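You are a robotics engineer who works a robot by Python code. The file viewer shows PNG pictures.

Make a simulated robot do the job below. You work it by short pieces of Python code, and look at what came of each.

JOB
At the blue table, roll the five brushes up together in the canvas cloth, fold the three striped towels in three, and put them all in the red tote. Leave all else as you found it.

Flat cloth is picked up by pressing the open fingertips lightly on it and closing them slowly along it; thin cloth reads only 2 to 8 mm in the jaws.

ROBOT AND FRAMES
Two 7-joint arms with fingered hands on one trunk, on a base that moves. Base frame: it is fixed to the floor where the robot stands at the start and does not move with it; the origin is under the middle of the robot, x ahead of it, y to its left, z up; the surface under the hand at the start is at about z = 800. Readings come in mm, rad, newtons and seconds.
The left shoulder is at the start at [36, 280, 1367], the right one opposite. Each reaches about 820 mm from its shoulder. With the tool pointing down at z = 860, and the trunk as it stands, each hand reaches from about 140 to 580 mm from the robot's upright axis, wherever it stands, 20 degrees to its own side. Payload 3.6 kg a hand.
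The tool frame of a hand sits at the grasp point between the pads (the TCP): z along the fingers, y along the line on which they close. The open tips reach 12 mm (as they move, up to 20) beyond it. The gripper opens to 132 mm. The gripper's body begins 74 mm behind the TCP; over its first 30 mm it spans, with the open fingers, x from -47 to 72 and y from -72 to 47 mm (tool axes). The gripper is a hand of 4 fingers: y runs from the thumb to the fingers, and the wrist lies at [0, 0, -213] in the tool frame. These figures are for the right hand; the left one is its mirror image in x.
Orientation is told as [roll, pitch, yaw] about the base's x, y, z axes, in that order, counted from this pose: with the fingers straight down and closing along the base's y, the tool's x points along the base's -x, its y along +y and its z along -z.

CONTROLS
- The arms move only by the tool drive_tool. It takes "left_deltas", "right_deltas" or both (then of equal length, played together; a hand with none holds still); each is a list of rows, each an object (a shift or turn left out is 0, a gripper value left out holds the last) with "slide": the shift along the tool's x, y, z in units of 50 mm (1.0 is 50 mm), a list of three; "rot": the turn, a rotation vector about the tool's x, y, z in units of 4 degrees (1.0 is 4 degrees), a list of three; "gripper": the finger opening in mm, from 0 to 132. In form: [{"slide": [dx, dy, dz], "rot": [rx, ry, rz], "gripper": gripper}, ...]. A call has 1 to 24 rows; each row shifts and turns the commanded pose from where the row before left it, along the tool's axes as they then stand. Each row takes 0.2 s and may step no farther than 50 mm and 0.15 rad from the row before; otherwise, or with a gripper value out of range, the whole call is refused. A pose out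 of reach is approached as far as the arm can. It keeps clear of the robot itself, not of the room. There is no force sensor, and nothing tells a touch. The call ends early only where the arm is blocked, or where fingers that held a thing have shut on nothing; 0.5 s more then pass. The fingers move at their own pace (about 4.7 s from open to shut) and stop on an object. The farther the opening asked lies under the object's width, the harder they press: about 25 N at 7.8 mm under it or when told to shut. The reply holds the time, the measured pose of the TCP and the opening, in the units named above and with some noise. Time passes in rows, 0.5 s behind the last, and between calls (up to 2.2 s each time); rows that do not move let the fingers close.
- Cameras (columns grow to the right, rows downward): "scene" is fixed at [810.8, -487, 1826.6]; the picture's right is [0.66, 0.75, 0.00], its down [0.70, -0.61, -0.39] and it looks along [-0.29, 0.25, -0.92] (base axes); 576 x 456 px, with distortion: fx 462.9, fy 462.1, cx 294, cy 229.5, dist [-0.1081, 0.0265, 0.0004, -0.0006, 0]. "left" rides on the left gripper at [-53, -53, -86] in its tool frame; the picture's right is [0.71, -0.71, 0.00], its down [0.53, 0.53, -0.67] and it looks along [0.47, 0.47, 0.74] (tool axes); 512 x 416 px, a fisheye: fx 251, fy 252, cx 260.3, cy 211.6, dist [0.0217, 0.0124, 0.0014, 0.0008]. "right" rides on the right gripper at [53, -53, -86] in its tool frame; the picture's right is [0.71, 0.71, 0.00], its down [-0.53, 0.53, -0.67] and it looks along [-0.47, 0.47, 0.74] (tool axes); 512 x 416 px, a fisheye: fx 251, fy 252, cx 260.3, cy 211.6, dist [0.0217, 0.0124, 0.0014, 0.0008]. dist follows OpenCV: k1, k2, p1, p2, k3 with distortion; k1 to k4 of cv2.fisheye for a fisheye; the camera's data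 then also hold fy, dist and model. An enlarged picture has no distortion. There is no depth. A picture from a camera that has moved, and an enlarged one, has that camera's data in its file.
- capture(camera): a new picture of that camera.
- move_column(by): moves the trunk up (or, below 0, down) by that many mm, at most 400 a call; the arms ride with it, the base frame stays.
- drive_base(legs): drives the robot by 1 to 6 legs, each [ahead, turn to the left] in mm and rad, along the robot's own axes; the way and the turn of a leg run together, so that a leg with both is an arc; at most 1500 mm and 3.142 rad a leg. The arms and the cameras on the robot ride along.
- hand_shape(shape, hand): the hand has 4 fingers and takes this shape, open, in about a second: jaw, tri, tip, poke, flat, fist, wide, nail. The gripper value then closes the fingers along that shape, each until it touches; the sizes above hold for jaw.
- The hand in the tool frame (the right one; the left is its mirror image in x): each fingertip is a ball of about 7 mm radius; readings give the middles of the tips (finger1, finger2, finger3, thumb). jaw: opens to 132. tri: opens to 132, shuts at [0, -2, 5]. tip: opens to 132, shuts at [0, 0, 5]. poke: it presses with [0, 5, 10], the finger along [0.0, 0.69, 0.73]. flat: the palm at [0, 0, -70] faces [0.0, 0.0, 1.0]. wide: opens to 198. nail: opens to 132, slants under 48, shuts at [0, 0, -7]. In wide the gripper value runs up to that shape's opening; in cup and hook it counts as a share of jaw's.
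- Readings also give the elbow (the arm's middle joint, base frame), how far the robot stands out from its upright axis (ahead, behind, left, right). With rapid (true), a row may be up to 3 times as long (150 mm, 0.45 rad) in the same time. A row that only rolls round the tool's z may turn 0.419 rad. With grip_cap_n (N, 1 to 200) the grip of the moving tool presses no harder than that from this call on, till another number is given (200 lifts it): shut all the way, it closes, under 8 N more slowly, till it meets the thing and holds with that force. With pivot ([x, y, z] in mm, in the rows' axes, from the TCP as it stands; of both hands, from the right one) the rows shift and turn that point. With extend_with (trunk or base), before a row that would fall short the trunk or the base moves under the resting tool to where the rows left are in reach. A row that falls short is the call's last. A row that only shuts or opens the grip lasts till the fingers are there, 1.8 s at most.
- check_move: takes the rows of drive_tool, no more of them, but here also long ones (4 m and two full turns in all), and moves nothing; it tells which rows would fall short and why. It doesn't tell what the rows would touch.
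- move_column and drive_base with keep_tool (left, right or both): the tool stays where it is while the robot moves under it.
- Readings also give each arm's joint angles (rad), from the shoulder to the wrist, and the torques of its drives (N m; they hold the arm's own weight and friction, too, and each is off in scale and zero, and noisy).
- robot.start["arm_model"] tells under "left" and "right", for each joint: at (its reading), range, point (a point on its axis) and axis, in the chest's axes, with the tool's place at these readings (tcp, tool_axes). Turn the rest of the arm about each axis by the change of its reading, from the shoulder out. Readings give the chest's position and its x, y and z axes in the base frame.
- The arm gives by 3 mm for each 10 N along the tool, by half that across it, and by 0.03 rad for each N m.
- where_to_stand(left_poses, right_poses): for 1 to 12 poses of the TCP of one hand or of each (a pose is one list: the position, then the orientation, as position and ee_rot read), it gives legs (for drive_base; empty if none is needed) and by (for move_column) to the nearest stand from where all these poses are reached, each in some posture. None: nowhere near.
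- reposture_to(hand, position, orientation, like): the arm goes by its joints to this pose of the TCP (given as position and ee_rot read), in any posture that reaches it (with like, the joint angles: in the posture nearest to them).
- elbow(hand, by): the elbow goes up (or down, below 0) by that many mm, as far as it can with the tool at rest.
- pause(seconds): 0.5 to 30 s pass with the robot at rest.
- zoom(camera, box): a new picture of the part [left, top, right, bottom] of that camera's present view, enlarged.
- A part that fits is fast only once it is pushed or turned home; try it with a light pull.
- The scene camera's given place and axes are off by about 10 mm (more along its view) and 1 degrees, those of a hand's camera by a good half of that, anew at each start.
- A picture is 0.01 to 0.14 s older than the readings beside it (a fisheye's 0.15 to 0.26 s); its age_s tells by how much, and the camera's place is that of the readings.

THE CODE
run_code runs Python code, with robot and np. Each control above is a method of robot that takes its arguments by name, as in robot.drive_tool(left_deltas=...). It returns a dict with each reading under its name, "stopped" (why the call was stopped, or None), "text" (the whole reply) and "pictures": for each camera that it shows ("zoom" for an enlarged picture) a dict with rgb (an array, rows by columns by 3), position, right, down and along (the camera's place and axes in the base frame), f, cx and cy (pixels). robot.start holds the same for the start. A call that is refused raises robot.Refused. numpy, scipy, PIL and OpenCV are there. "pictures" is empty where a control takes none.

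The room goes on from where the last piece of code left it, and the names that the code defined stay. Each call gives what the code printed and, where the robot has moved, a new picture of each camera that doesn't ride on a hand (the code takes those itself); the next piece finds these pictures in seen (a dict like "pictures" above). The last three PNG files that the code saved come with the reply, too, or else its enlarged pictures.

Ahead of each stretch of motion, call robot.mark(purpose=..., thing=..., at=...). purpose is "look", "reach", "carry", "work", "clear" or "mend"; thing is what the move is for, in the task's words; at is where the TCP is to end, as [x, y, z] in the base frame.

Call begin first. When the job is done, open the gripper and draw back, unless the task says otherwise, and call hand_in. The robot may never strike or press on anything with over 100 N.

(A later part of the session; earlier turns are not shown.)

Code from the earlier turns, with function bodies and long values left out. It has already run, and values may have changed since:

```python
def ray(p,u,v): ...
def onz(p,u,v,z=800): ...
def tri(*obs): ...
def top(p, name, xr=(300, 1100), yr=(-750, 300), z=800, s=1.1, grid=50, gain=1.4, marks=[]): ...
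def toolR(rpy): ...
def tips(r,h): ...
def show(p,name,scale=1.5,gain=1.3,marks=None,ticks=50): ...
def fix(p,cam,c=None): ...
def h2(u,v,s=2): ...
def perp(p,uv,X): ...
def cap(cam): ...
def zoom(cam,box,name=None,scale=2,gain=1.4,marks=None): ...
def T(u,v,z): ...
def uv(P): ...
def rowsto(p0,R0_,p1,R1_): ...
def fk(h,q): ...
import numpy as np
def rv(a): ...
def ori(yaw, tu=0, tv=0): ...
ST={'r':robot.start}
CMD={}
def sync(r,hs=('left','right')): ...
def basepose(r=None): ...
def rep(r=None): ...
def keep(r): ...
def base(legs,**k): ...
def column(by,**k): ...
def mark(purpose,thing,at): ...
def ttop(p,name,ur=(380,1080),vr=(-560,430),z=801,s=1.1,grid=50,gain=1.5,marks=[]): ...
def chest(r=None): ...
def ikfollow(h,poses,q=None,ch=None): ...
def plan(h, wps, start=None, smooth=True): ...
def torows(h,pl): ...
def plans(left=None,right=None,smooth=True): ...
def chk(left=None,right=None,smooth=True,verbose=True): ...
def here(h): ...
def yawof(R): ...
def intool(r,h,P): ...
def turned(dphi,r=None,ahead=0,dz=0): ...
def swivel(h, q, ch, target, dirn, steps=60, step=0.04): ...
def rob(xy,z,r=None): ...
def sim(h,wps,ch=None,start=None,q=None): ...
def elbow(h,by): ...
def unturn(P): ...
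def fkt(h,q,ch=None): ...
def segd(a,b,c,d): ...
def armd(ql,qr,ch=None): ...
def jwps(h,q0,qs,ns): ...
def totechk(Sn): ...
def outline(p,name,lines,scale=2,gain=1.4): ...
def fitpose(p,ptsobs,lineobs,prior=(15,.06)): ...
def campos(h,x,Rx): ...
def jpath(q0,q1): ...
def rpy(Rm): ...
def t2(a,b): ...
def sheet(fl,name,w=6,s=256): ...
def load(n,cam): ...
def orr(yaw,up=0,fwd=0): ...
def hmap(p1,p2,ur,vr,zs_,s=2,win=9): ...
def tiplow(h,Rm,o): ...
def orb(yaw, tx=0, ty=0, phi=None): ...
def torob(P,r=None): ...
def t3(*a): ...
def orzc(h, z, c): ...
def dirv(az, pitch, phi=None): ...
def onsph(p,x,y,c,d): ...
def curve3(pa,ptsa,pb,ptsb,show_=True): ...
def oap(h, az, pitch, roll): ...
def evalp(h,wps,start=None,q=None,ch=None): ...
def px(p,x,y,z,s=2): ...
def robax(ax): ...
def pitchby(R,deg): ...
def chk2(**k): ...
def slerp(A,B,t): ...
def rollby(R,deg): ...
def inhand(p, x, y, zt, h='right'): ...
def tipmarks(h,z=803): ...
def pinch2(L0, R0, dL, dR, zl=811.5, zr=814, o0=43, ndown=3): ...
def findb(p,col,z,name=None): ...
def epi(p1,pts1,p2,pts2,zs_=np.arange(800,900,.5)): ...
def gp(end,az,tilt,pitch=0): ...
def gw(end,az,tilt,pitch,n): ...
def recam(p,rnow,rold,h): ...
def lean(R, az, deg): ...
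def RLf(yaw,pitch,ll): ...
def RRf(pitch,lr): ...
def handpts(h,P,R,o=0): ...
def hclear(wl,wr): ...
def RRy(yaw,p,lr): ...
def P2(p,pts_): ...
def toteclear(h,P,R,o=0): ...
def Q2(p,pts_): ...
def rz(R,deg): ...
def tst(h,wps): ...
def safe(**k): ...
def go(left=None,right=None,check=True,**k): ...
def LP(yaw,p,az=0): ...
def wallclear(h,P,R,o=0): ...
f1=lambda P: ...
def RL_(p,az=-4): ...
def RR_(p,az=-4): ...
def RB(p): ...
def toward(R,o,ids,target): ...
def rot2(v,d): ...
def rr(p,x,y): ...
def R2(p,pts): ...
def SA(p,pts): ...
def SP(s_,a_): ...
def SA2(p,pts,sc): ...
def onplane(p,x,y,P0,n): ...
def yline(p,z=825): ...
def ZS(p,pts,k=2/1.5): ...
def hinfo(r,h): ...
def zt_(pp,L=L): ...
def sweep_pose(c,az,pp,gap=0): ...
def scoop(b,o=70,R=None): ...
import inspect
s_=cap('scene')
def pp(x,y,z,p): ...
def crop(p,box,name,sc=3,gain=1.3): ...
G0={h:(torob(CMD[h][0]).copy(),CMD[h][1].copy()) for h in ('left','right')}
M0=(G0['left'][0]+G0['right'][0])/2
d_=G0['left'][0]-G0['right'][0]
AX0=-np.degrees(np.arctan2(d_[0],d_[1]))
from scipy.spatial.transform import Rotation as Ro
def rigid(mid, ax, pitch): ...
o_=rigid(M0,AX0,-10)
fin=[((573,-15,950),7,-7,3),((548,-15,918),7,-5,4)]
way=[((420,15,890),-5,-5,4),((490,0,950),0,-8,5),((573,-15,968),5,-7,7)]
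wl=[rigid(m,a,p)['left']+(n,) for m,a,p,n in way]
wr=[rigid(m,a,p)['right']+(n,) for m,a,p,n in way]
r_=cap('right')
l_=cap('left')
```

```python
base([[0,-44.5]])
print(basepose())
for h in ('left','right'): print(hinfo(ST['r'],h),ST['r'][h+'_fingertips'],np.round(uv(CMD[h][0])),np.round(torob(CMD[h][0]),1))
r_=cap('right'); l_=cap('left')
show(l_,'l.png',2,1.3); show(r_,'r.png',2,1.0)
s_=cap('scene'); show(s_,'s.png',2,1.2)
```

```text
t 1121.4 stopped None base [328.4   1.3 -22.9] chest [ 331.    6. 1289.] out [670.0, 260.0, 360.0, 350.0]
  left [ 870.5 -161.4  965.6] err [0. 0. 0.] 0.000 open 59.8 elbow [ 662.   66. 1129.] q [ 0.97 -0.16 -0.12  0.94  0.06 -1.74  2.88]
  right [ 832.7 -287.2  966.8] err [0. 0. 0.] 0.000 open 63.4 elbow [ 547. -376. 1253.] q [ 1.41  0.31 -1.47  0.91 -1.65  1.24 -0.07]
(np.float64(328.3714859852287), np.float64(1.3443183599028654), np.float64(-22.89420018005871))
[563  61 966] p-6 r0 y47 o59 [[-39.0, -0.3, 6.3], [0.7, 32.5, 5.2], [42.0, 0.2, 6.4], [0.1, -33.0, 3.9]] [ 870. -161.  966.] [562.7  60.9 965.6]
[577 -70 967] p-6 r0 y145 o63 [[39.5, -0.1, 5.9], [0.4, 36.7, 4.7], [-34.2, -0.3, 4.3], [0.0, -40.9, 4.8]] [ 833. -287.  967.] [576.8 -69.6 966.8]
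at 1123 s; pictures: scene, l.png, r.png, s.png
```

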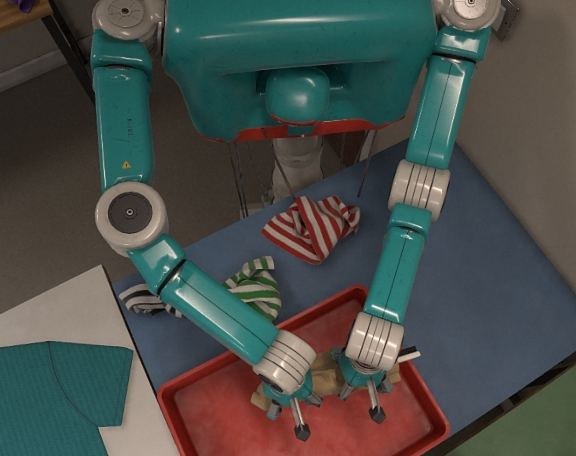

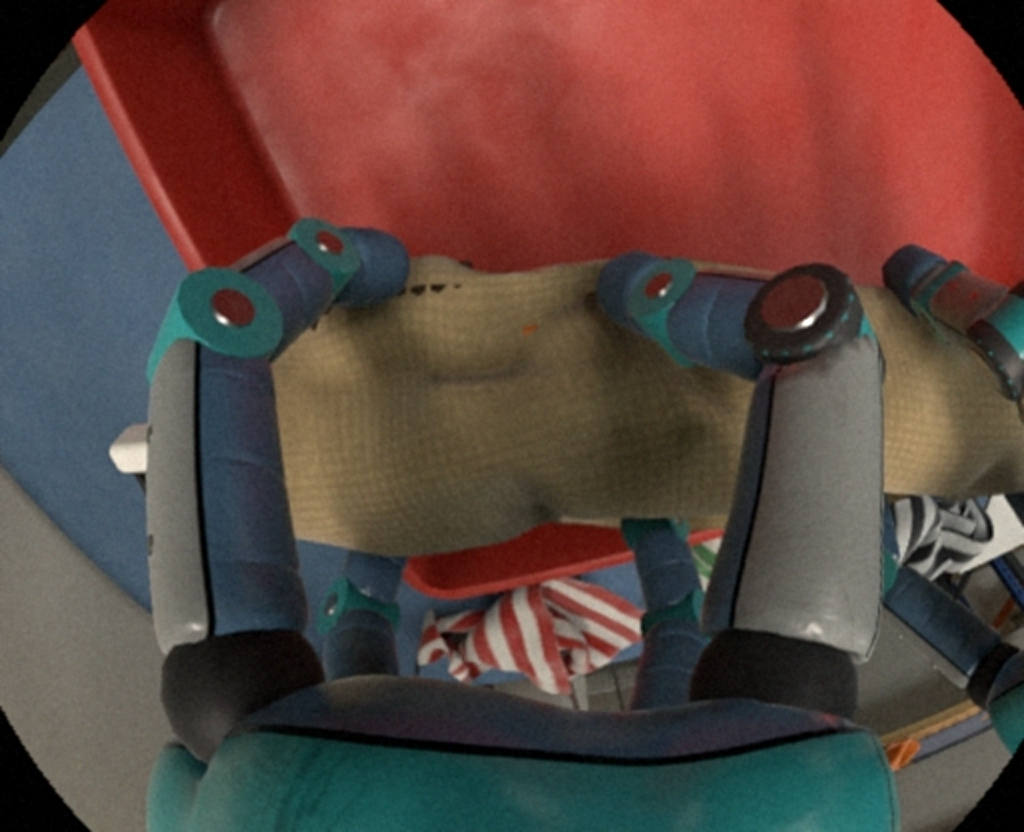

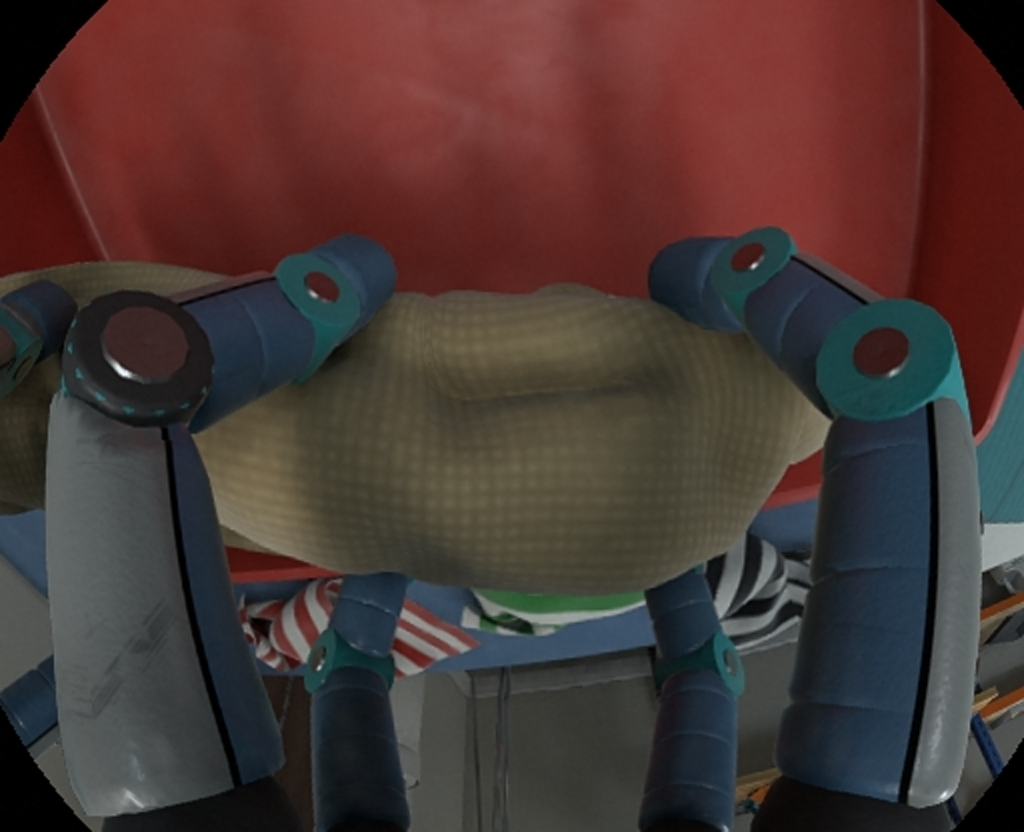

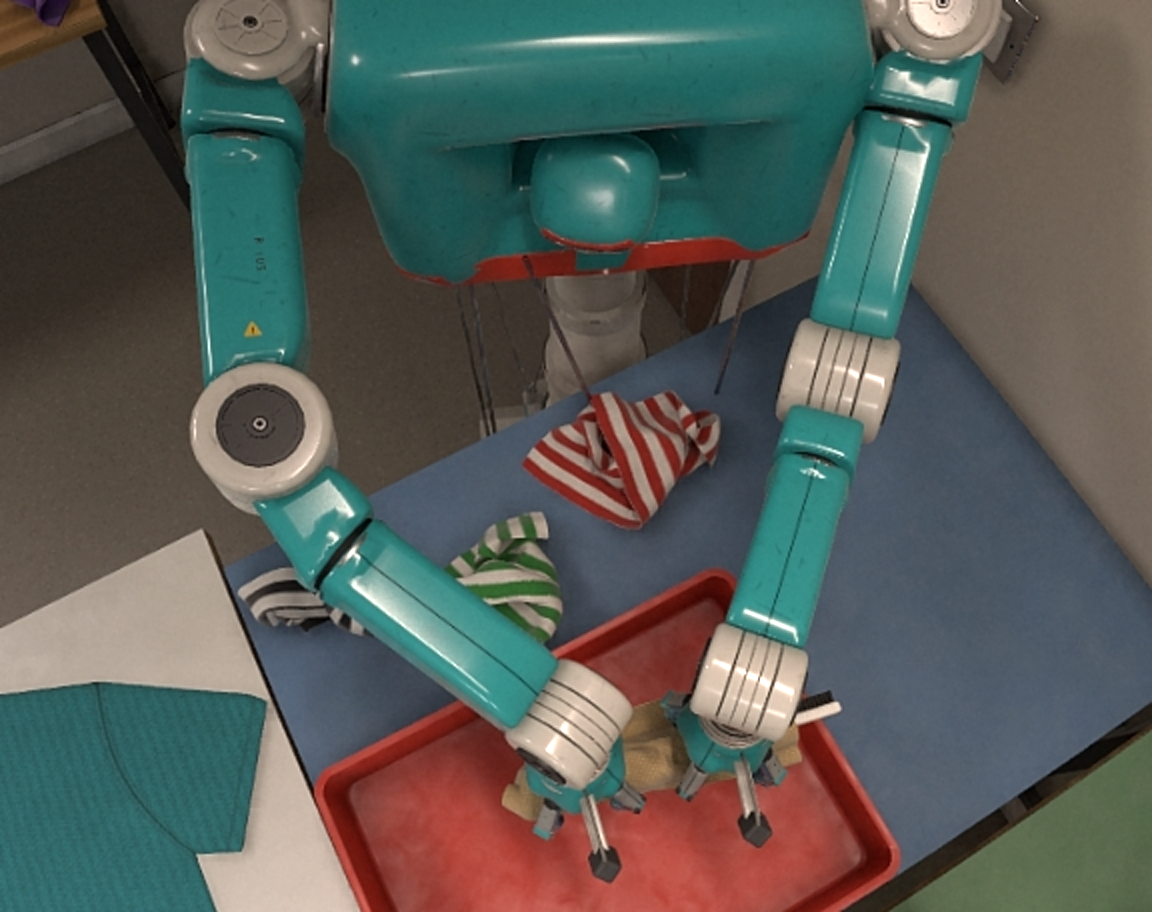

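```python
o_=rigid((580,-63,905),1,-19)
mark('carry','roll of brushes',(838,-282,828))
go(left=[o_['left']+(5,)],right=[o_['right']+(5,)],check=False)
s0=cap('scene')
column(-62)
s_=cap('scene'); l_=cap('left')
for h in ('left','right'): print(hinfo(ST['r'],h),ST['r'][h+'_fingertips'],np.round(uv(CMD[h][0])),np.round(torob(CMD[h][0]),1))
show(s0,'s0.png',2,1.2); show(s_,'s.png',2,1.2); show(l_,'l.png',2,1.3)
```

```text
time: 1124.5
left_position: [801.7, -385.7, 921.3]
left_ee_rot: [-0.188, -0.196, 0.201]
left_opening: 53.8
left_shape: jaw
left_fingertips: [[-33.2, -0.3, 5.2], [0.0, 33.5, 5.9], [33.1, 0.2, 5.1], [-0.1, -33.9, 5.5]]
left_joint angles: [0.976, -0.161, -0.361, 0.799, 0.14, -1.454, 3.009]
left_joint torques: [12.57, -0.29, 1.86, 4.61, -0.27, -0.15, 0.04]
left_elbow: [654.2, -81.0, 1129.1]
left hand out of reach, approached as far as the arm can: row 4 (row 4: the arm would meet the robot's body; short by 8.0 mm and 0.017 rad)
right_position: [726.9, -499.8, 917.4]
right_ee_rot: [-0.187, 0.22, 1.838]
right_opening: 51.7
right_shape: jaw
right_fingertips: [[31.9, -0.2, 4.7], [0.8, 34.1, 6.6], [-18.8, 0.5, 1.6], [0.2, -30.4, 4.5]]
right_joint angles: [1.312, 0.466, -1.569, 1.152, -1.89, 1.021, 0.176]
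right_joint torques: [16.9, 2.75, 6.08, -0.58, -0.14, -0.09, 0.05]
right_elbow: [414.9, -526.0, 1235.0]
left joints allow a turn about the tool's z of: [6.283, 0.0]
right joints allow a turn about the tool's z of: [2.967, -3.142]
trunk travel left (down, up): [-566.0, 109.0]
robot x, y, heading: [321.0, -69.3, -0.614]
stands out: [650.0, 260.0, 360.0, 400.0]
chest position: [324.9, -66.1, 1289.1]
chest axes: [[0.8158, -0.5783, -0.0042], [0.5784, 0.8158, 0.0004], [0.0032, -0.0027, 1.0]]
stopped in row 5 (left hand): the held thing left the tool; the commanded pose is now the measured one
t 1124.5 stopped stopped in row 5 (left hand): the held thing left the tool; the commanded pose is now the measured one base [328.4   1.2 -22.8] chest [ 332.    5. 1289.] out [650.0, 260.0, 360.0, 400.0]
  left [ 865.8 -204.5  921.3] err [ 2.6 16.2 17.2] 0.063 open 53.8 elbow [ 656.   61. 1129.] q [ 0.98 -0.16 -0.36  0.8   0.14 -1.45  3.01]
  right [ 817.3 -332.   917.4] err [ 4.2 11.8 11.5] 0.046 open 51.7 elbow [ 518. -425. 1235.] q [ 1.31  0.47 -1.57  1.15 -1.89  1.02  0.18]
["left hand out of reach, approached as far as the arm can: row 4 (row 4: the arm would meet the robot's body; short by 8.0 mm and 0.017 rad)", 'stopped in row 5 (left hand): the held thing left the tool; the commanded pose is now the measured one']
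t 1126.0 stopped None base [328.4   1.2 -22.9] chest [ 332.    5. 1227.] out [650.0, 260.0, 360.0, 400.0]
  left [ 865.6 -204.5  860.4] err [0. 0. 0.] 0.000 open 54.5 elbow [ 658.   62. 1065.] q [ 0.98 -0.16 -0.36  0.81  0.14 -1.46  3.01]
  right [ 816.9 -332.1  857. ] err [0. 0. 0.] 0.000 open 49.9 elbow [ 515. -427. 1161.] q [ 1.27  0.47 -1.48  1.16 -1.96  1.08  0.16]
[575  19 860] p-15 r0 y44 o54 [[-34.4, -0.3, 4.5], [-0.3, 34.1, 4.7], [34.2, -1.1, 5.8], [-0.1, -33.9, 5.5]] [ 866. -204.  860.] [574.9  19.5 860.4]
[ 580 -117  857] p-16 r0 y142 o49 [[31.9, -0.2, 4.7], [0.8, 31.4, 4.7], [-31.9, 1.1, 5.1], [0.5, -32.3, 5.3]] [ 817. -332.  857.] [ 579.7 -117.1  857. ]
at 1126 s; pictures: scene, s0.png, s.png, l.png
```

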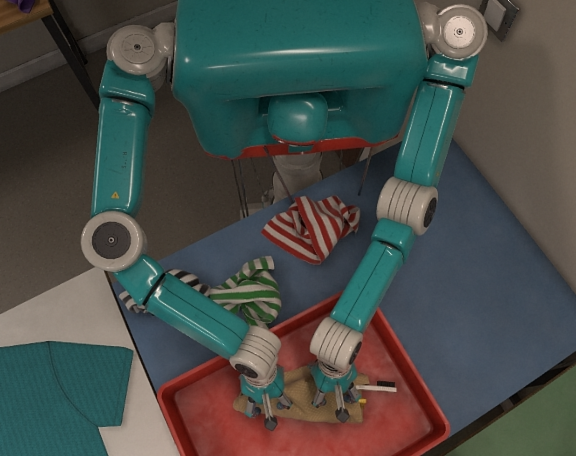

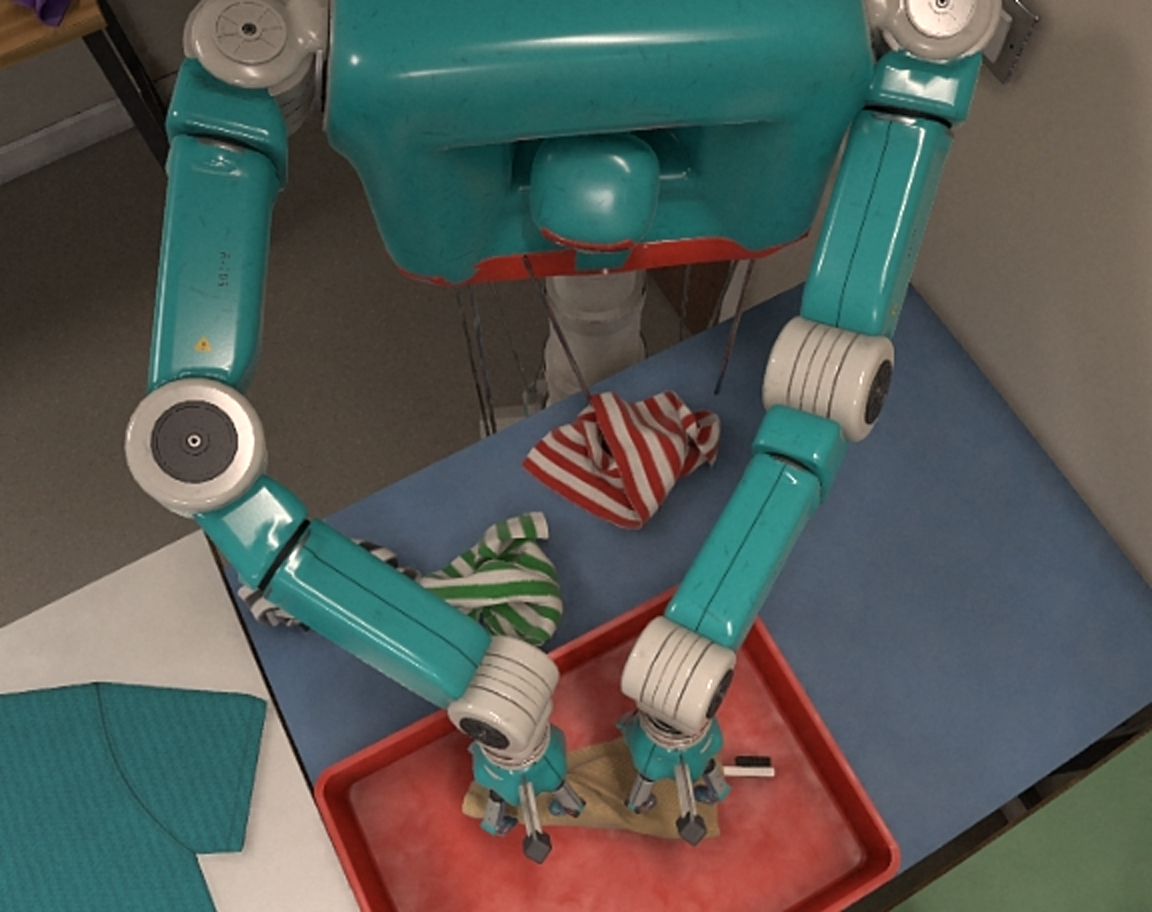

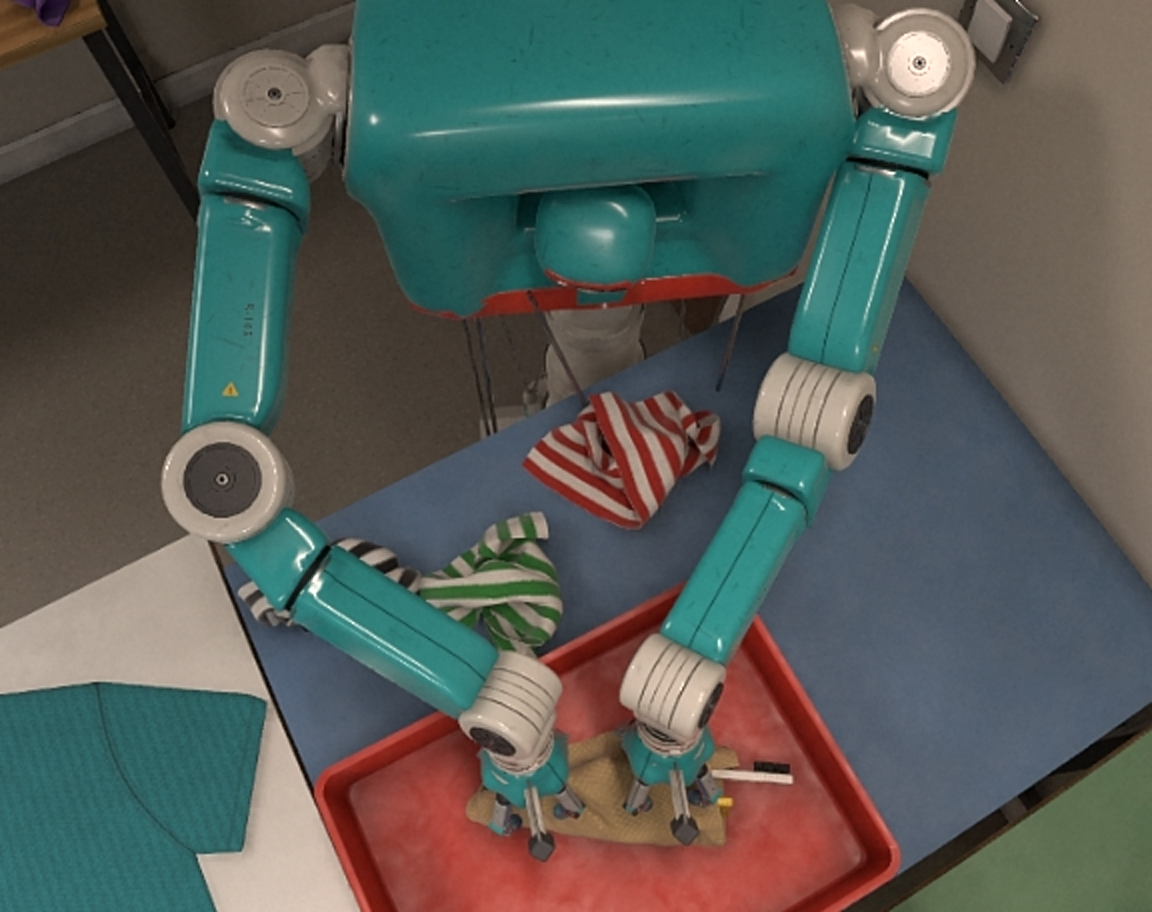

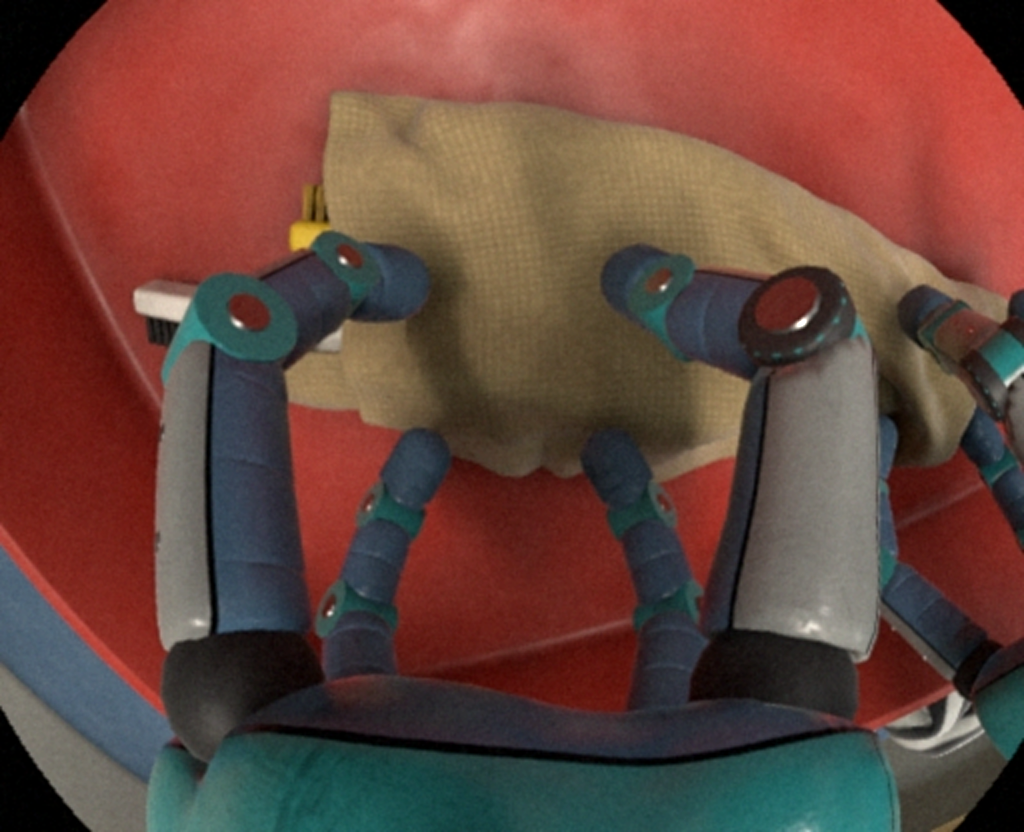

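```python
sz=zoom('scene',[215,320,455,456],'z.png',1.8,1.3)
l_=cap('left'); r_=cap('right'); show(l_,'l.png',2,1.3); show(r_,'r.png',2,1.0)
print(Q2(s_,[(792,779,812),(715,775,812),(732,802,812)]))
```

```text
[(936, -86), (892, -156), (924, -154)]
at 1129 s; pictures: z.png, l.png, r.png
```

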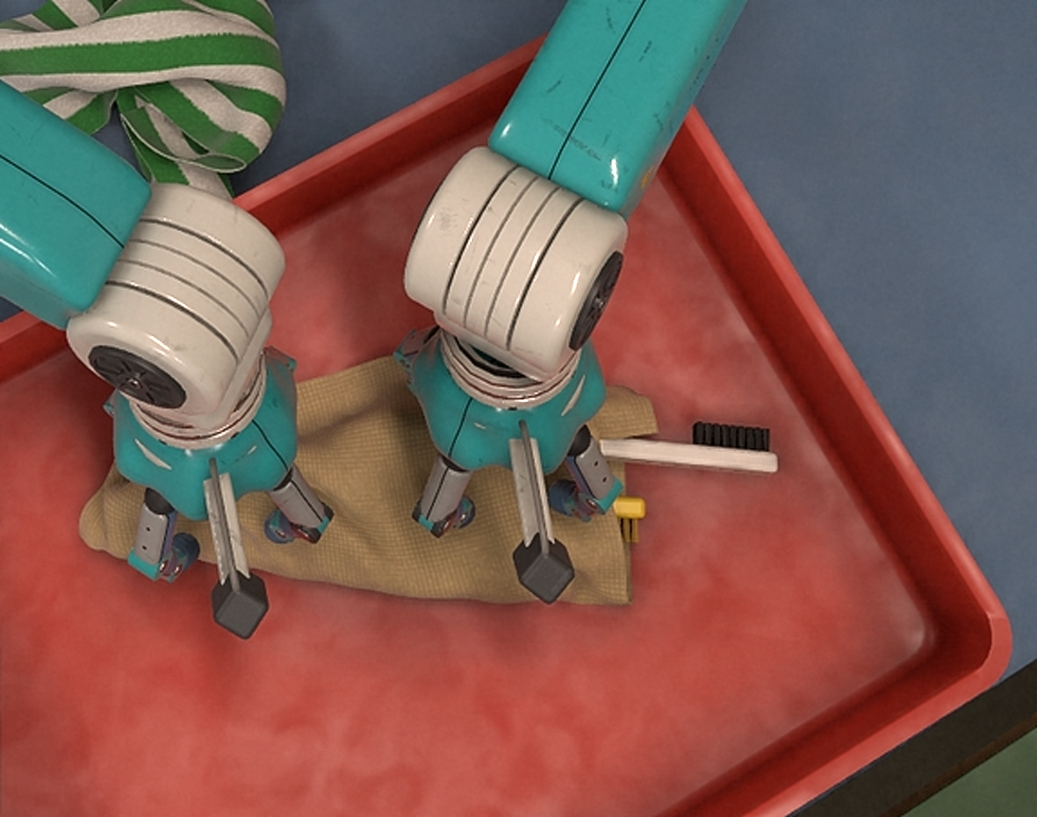

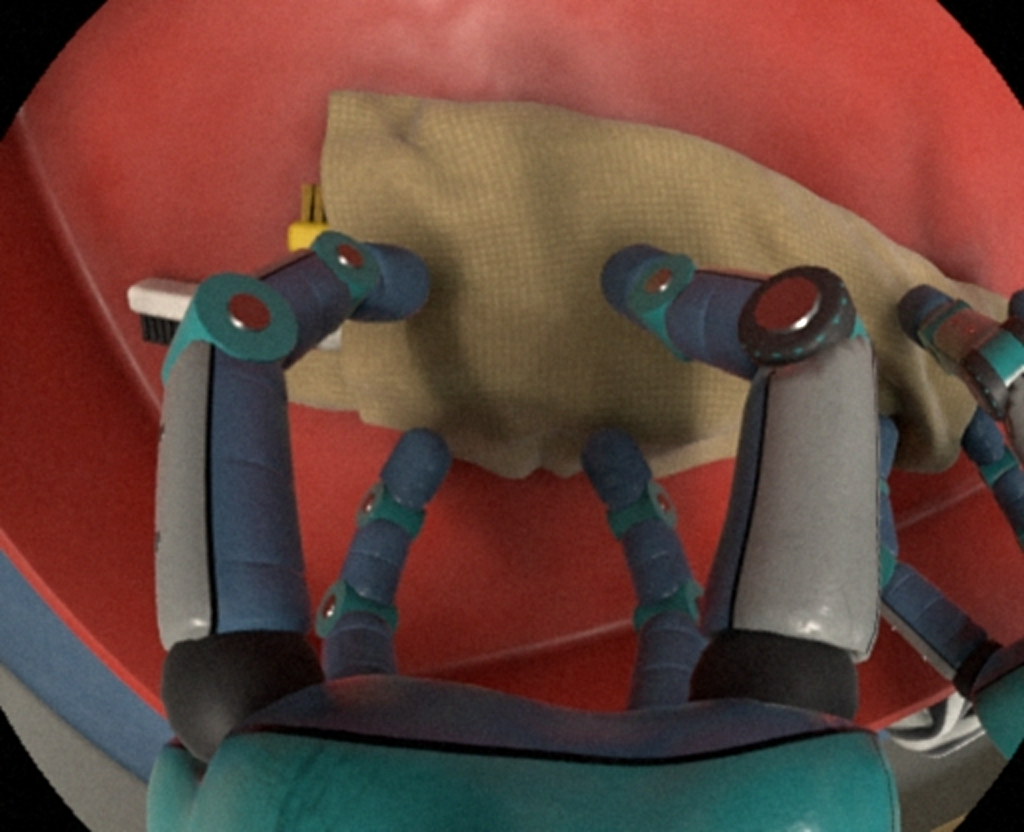

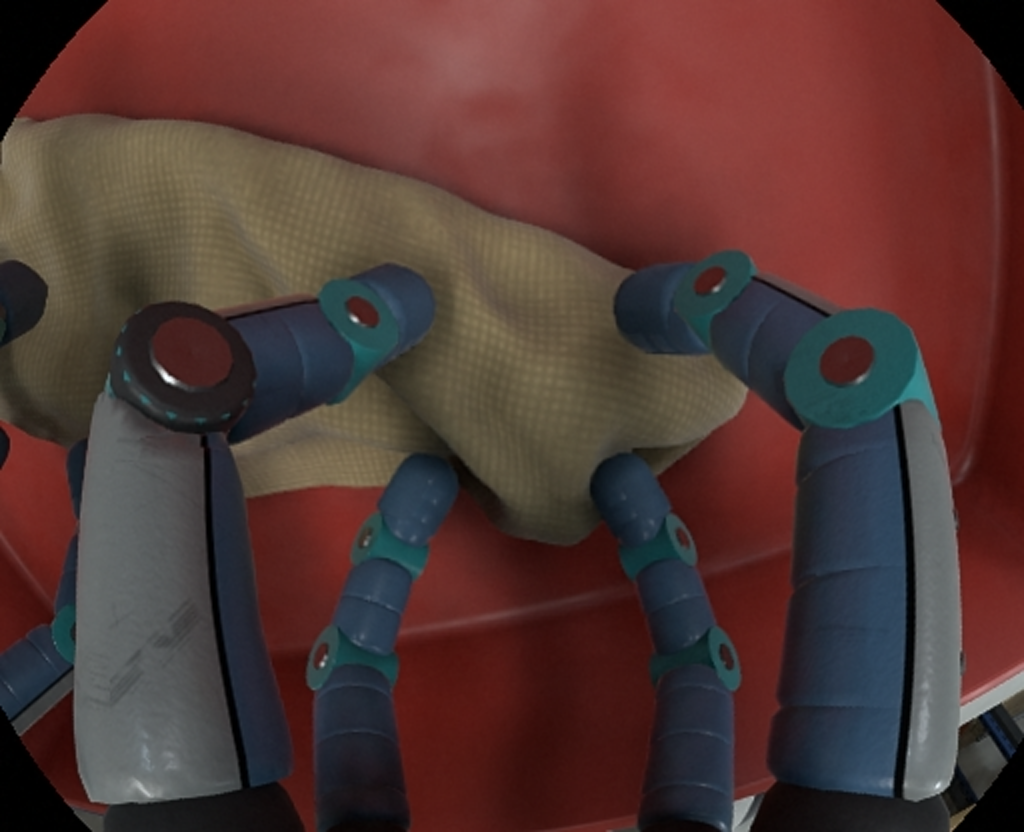

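```python
sync(ST['r'])
wl=[(rob((560,40),930),LP(403,-17,0),3,45),(rob((470,150),960),LP(400,-15,0),5,20)]
wr=[(rob((570,-125),930),LP(140,-16,0),3,50),(rob((450,-190),965),LP(135,-14,0),5,50)]
tst('left',wl);tst('right',wr)
print([toteclear('left',w[0],w[1],w[3]) for w in wl],[toteclear('right',w[0],w[1],w[3]) for w in wr])
mark('clear','roll of brushes',wl[-1][0])
go(left=wl,right=wr)
sz=zoom('scene',[215,320,455,456],'z.png',1.8,1.3)
l_=cap('left'); r_=cap('right'); show(l_,'l.png',2,1.3); show(r_,'r.png',2,1.0)
```

```text
left q [ 0.68  0.24 -0.44  1.84  0.43 -2.01  3.  ] elbow vmax 203 zmin 1006 rob [ 247.  323. 1006.] err 10.7 ['left hand would fall short: row 8 (row 8: joint 6, 7 at its end (1 is at the shoulder); short by 30.0 mm and 0.017 rad; another posture of the arm reaches the last pose; ']
right q [ 1.32  0.97 -1.41  2.   -1.92  1.31  0.57] elbow vmax -437 zmin 1177 rob [ 296. -454. 1234.] err 0.0 ['every row is in reach']
[73, 53] [48, 67]
Traceback (most recent call last):
  File "code494", line 7, in <module>
    go(left=wl,right=wr)
    ~~^^^^^^^^^^^^^^^^^^
  File "code304", line 7, in go
    assert 'would fall short' not in t_,[l for l in t_.split('\n') if 'short' in l]
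           ^^^^^^^^^^^^^^^^^^^^^^^^^^^^
AssertionError: ['left hand would fall short: row 8 (row 8: joint 6, 7 at its end (1 is at the shoulder); short by 30.0 mm and 0.017 rad; another posture of the arm reaches the last pose; with extend_with the robot looks for a place from which the rows are in reach)']
at 1129 s; pictures: scene
```

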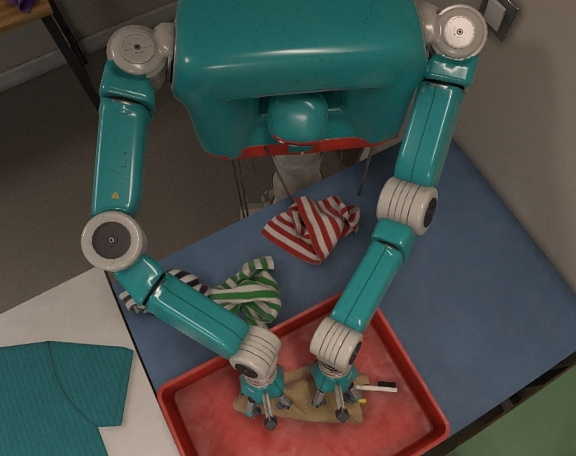

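```python
wl=[(rob((560,40),925),LP(398,-22,0),3,45),(rob((490,130),945),LP(385,-30,0),5,20)]
tst('left',wl)
print([toteclear('left',w[0],w[1],w[3]) for w in wl])
go(left=wl,right=wr)
sz=zoom('scene',[215,320,455,456],'z.png',1.8,1.3)
l_=cap('left'); r_=cap('right'); show(l_,'l.png',2,1.3); show(r_,'r.png',2,1.0)
```

```text
left q [ 0.57  0.19 -0.51  1.9   0.14 -1.83  2.72] elbow vmax 206 zmin 980 rob [217. 314. 980.] err 0.0 ['every row is in reach']
[66, 37]
t 1131.2 stopped None base [328.4   1.3 -22.9] chest [ 333.    5. 1227.] out [530.0, 260.0, 350.0, 520.0]
  left [830.2 -69.1 944.1] err [-0.2  0.5 -0.9] 0.005 open 20.5 elbow [625. 188. 967.] q [ 0.52  0.09 -0.42  1.9   0.03 -1.85  2.59]
  right [ 670.  -348.2  964.1] err [ 1.   0.7 -0.9] 0.002 open 49.7 elbow [ 425. -531. 1233.] q [ 1.32  0.96 -1.4   2.   -1.92  1.31  0.57]
at 1131 s; pictures: scene, z.png, l.png, r.png
```

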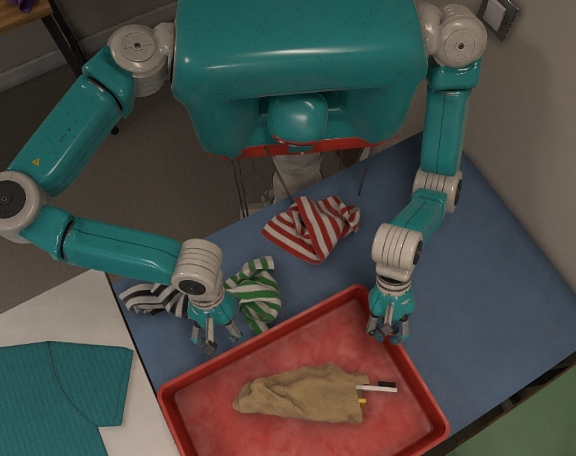

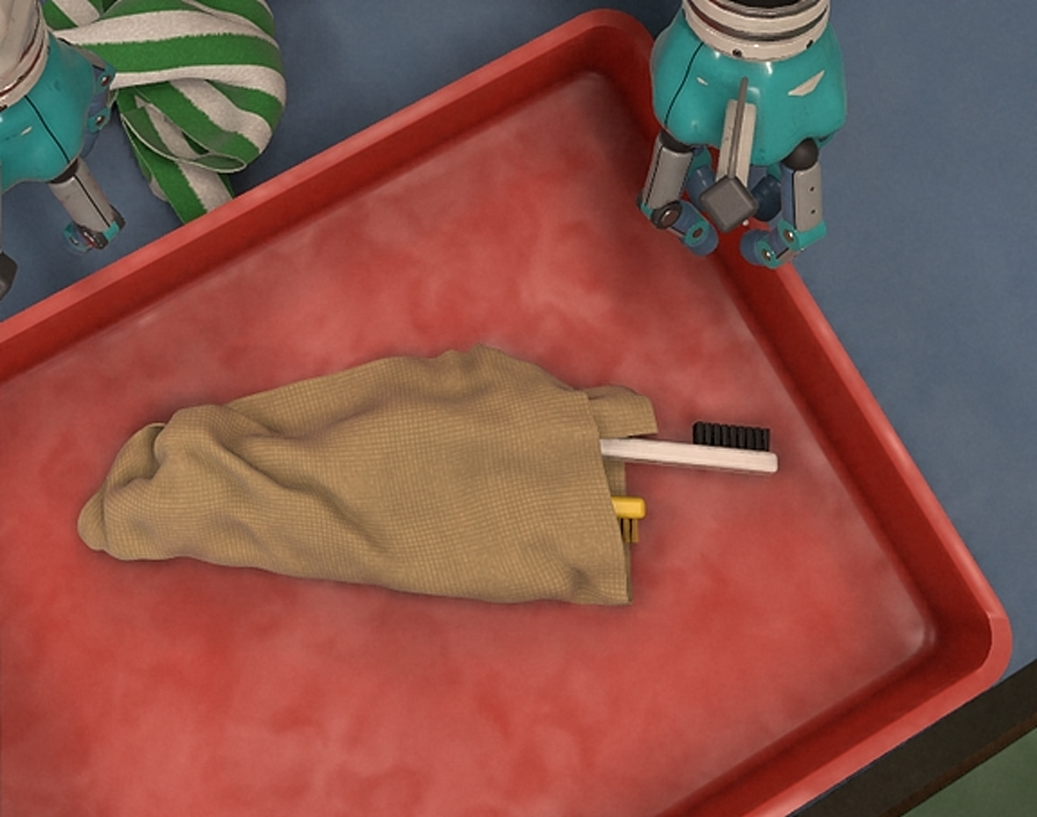

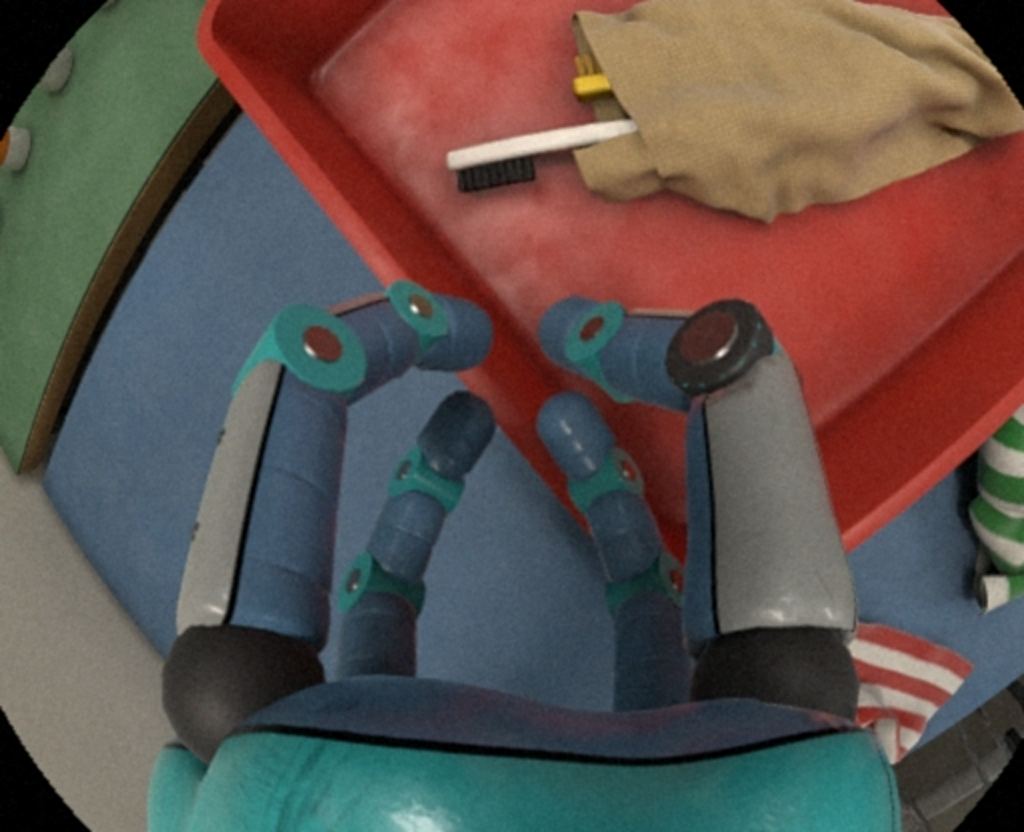

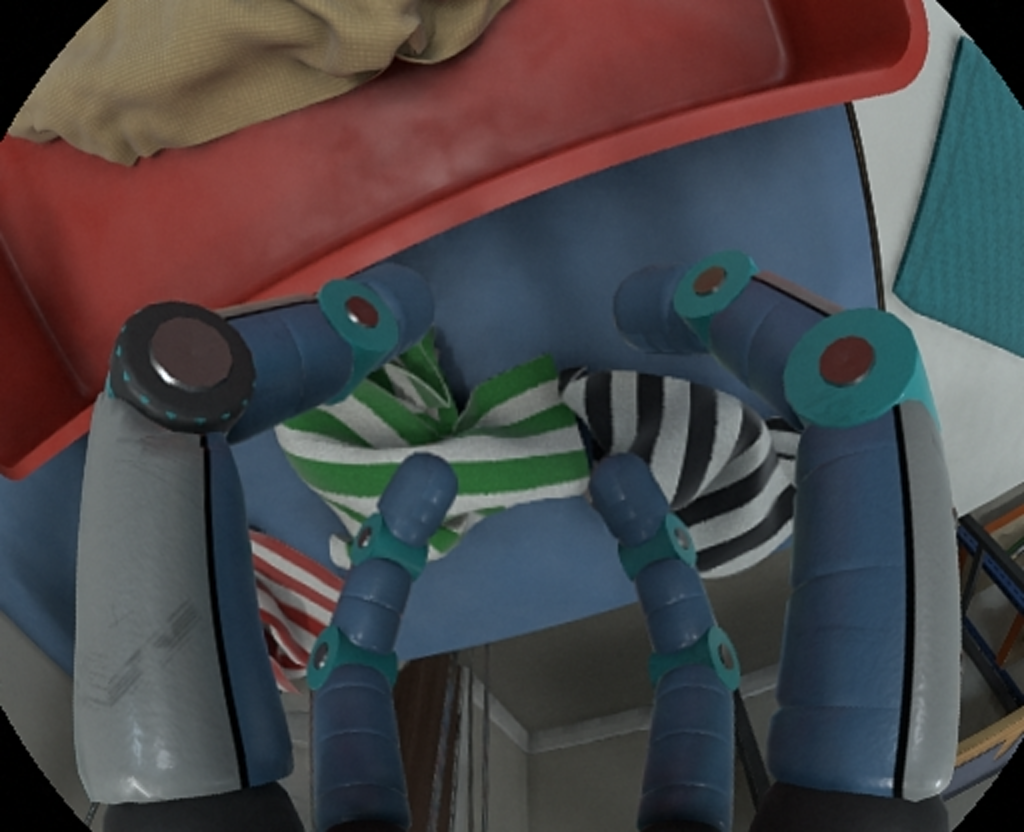

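```python
za=zoom('scene',[310,350,405,435],'za.png',1.8,1.4)
zb=zoom('scene',[225,350,320,435],'zb.png',1.8,1.4)
zl=zoom('left',[210,0,430,130],'zl.png',2,1.5)
```

```text
at 1131 s; pictures: za.png, zb.png, zl.png
```

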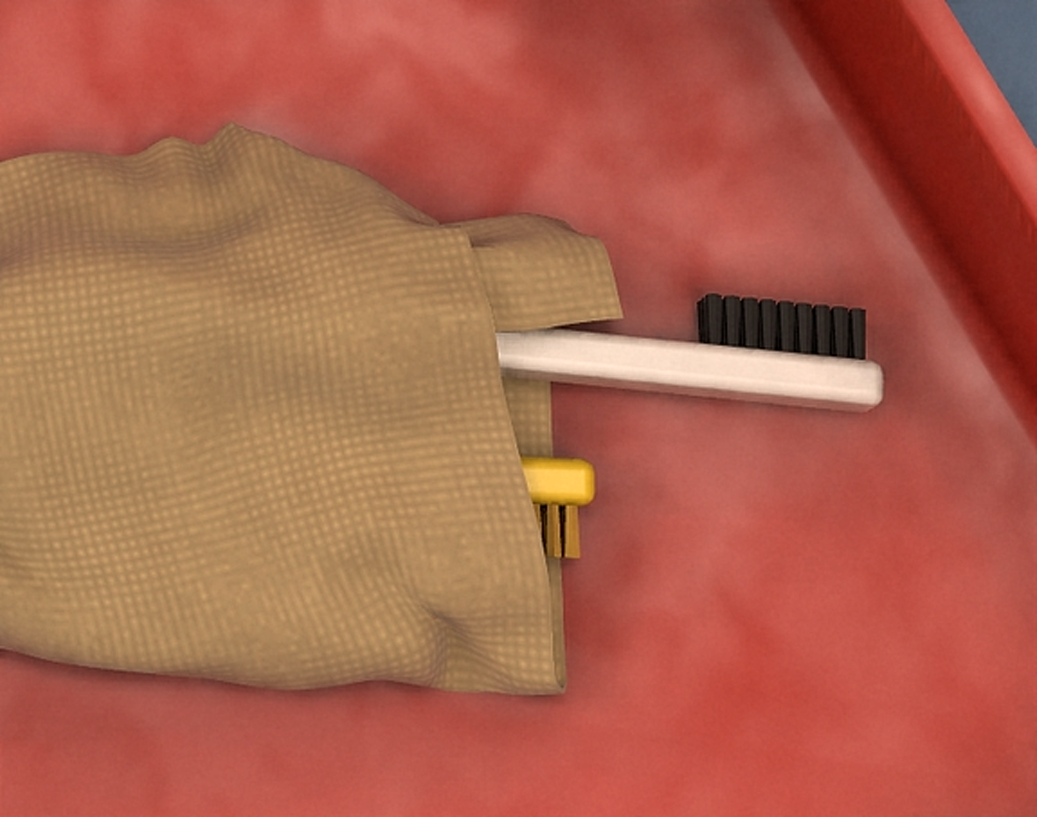

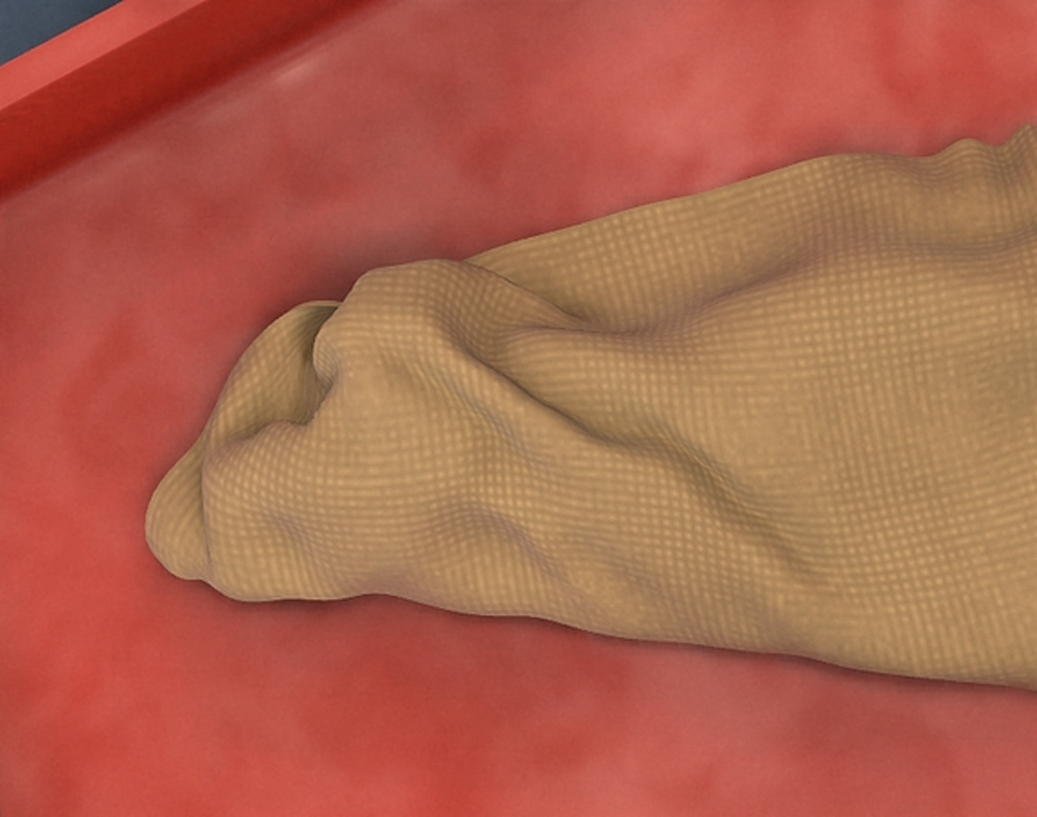

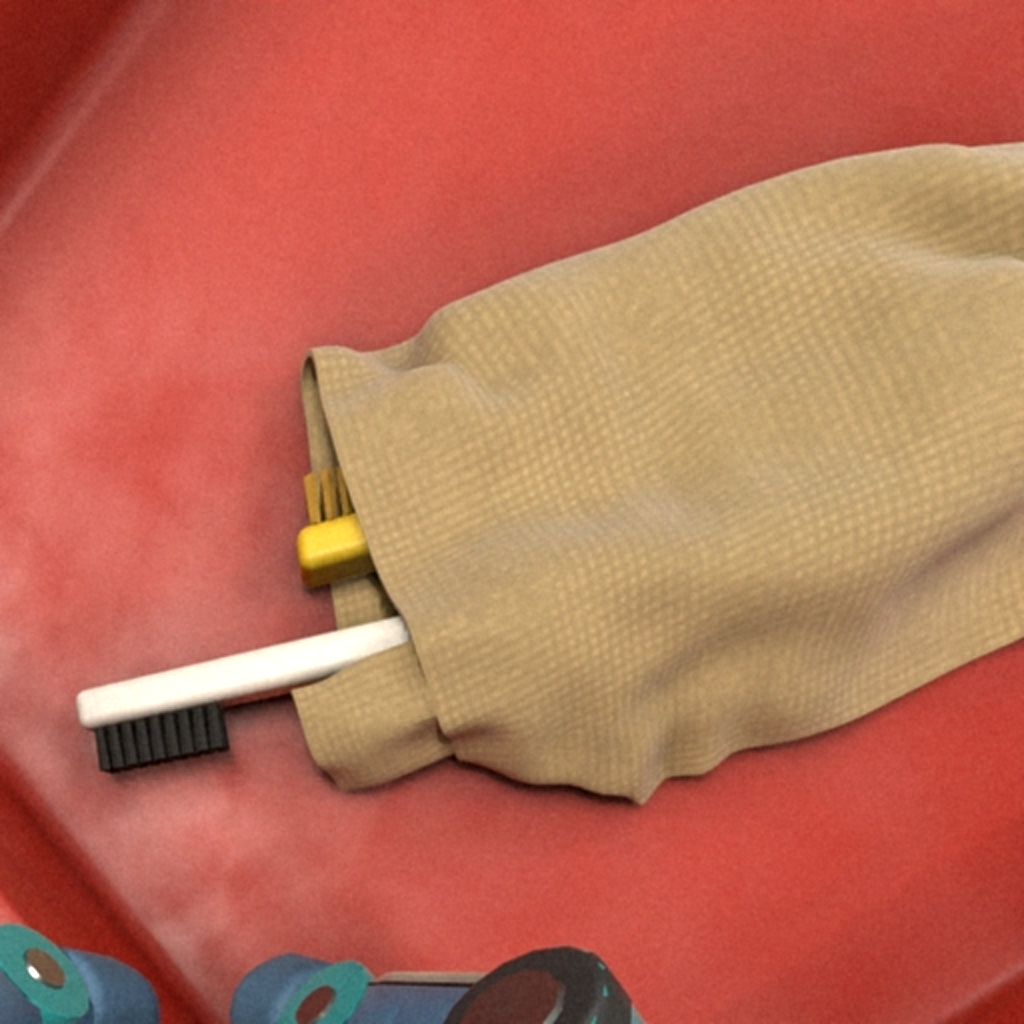

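```python
def ZQ(p,pts,s=1.8): return [tuple(int(c) for c in q) for q in Q2(p,[(x*2/s,y*2/s,z) for x,y,z in pts])]
print('tail',ZQ(sz,[(590,392,812),(530,368,807),(480,345,807),(400,358,806),(300,380,806),(230,405,806)]))
print('far',ZQ(sz,[(630,603,810),(500,602,812),(380,585,812),(250,563,812),(120,558,812),(80,520,810)]))
print('ridge',ZQ(sz,[(560,410,818),(450,395,820),(350,415,820),(270,442,820),(190,410,835)]))
print('white',ZQ(sz,[(777,462,815),(605,447,815)]),'yellow',ZQ(sz,[(645,508,818)]),'inner',ZQ(sz,[(657,432,810),(650,398,808),(615,386,808)]))
print('floor',ZQ(sz,[(590,75,805),(925,640,805),(0,385,805)]))
def lz(x,y,z): return tuple(int(c) for c in Q2(zl,[(x,y,z)])[0])
print('L cam: white end',lz(80,705,815),'white in',lz(405,630,815),'yellow',lz(298,545,818),'crimp',lz(642,800,807),'far corner',lz(312,352,812),'inner',lz(293,688,810))
print(totechk(cap('scene')))
```

```text
tail [(864, -149), (839, -169), (817, -185), (802, -225), (787, -275), (780, -313)]
far [(958, -183), (927, -239), (892, -287), (852, -338), (819, -394), (793, -404)]
ridge [(864, -167), (831, -213), (815, -262), (807, -303), (776, -331)]
white [(938, -84), (890, -156)] yellow [(924, -155)] inner [(897, -129), (881, -123), (868, -135)]
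floor [(722, -60), (1042, -65), (715, -412)]
L cam: white end (938, -87) white in (890, -163) yellow (923, -154) crimp (816, -185) far corner (956, -185) inner (901, -134)
tote px shift [array([1.4, 2.6]), array([2.6, 0.3]), array([0.6, 0.3])]
None
at 1131 s; pictures: none, as the robot has not moved
```

```python
E_=np.array([938,-85.]); d_=np.array([-0.555,-0.832]); n_=np.array([0.832,-0.555])
HD=basepose()[2]
def tl(R,du,dv):
    # tilt so that the wrist moves by these angles along table u and v
    ax=T(-dv,du,0)-T(0,0,0); a=np.hypot(du,dv)
    return Ro.from_rotvec(ax/np.linalg.norm(ax)*np.radians(a)).as_matrix()@R if a>0 else R
Rw=tl(LP(405,0,-11),-24,-8); print(np.round(uv(-Rw[:,2]*213)))
def lowtip(R,o=0):
    t=[R@np.array(p_,float) for p_ in ((7+o/2,0,5),(0,7+o/2,5),(-7-o/2,0,5),(0,-7-o/2,5))]
    return np.array([uv(x) for x in t])
print(np.round(lowtip(Rw),1))
p0=E_+22*d_-3*n_
for P in ((*p0,855),(*p0,830)):
    print(np.round(P),toteclear('left',P,Rw,0))
tst('left',[((900,-100,915+50),Rw,5),((*p0,830+50),Rw,4)])
tst('left',[((900,-100,915+50),Rw,5),((*p0,830+50),Rw,4),((*(p0+55*d_+10*n_),880),Rw,5)])
```

```text
[-86. -29. 193.]
[[-4.2 -0.5 -7.5]
 [ 0.6  7.5 -4.1]
 [ 8.3  1.8 -1.6]
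 [ 3.5 -6.2 -4.9]]
[ 923. -102.  855.] -12
[ 923. -102.  830.] -12
left q [ 0.87 -0.02 -0.39  1.04 -0.06 -1.65  2.71] elbow vmax 166 zmin 984 rob [ 277.  231. 1041.] err 0.0 ['every row is in reach']
left q [ 0.99 -0.13 -0.4   0.83 -0.08 -1.59  2.79] elbow vmax 166 zmin 984 rob [ 284.  189. 1067.] err 0.0 ['every row is in reach']
at 1131 s; pictures: scene
```

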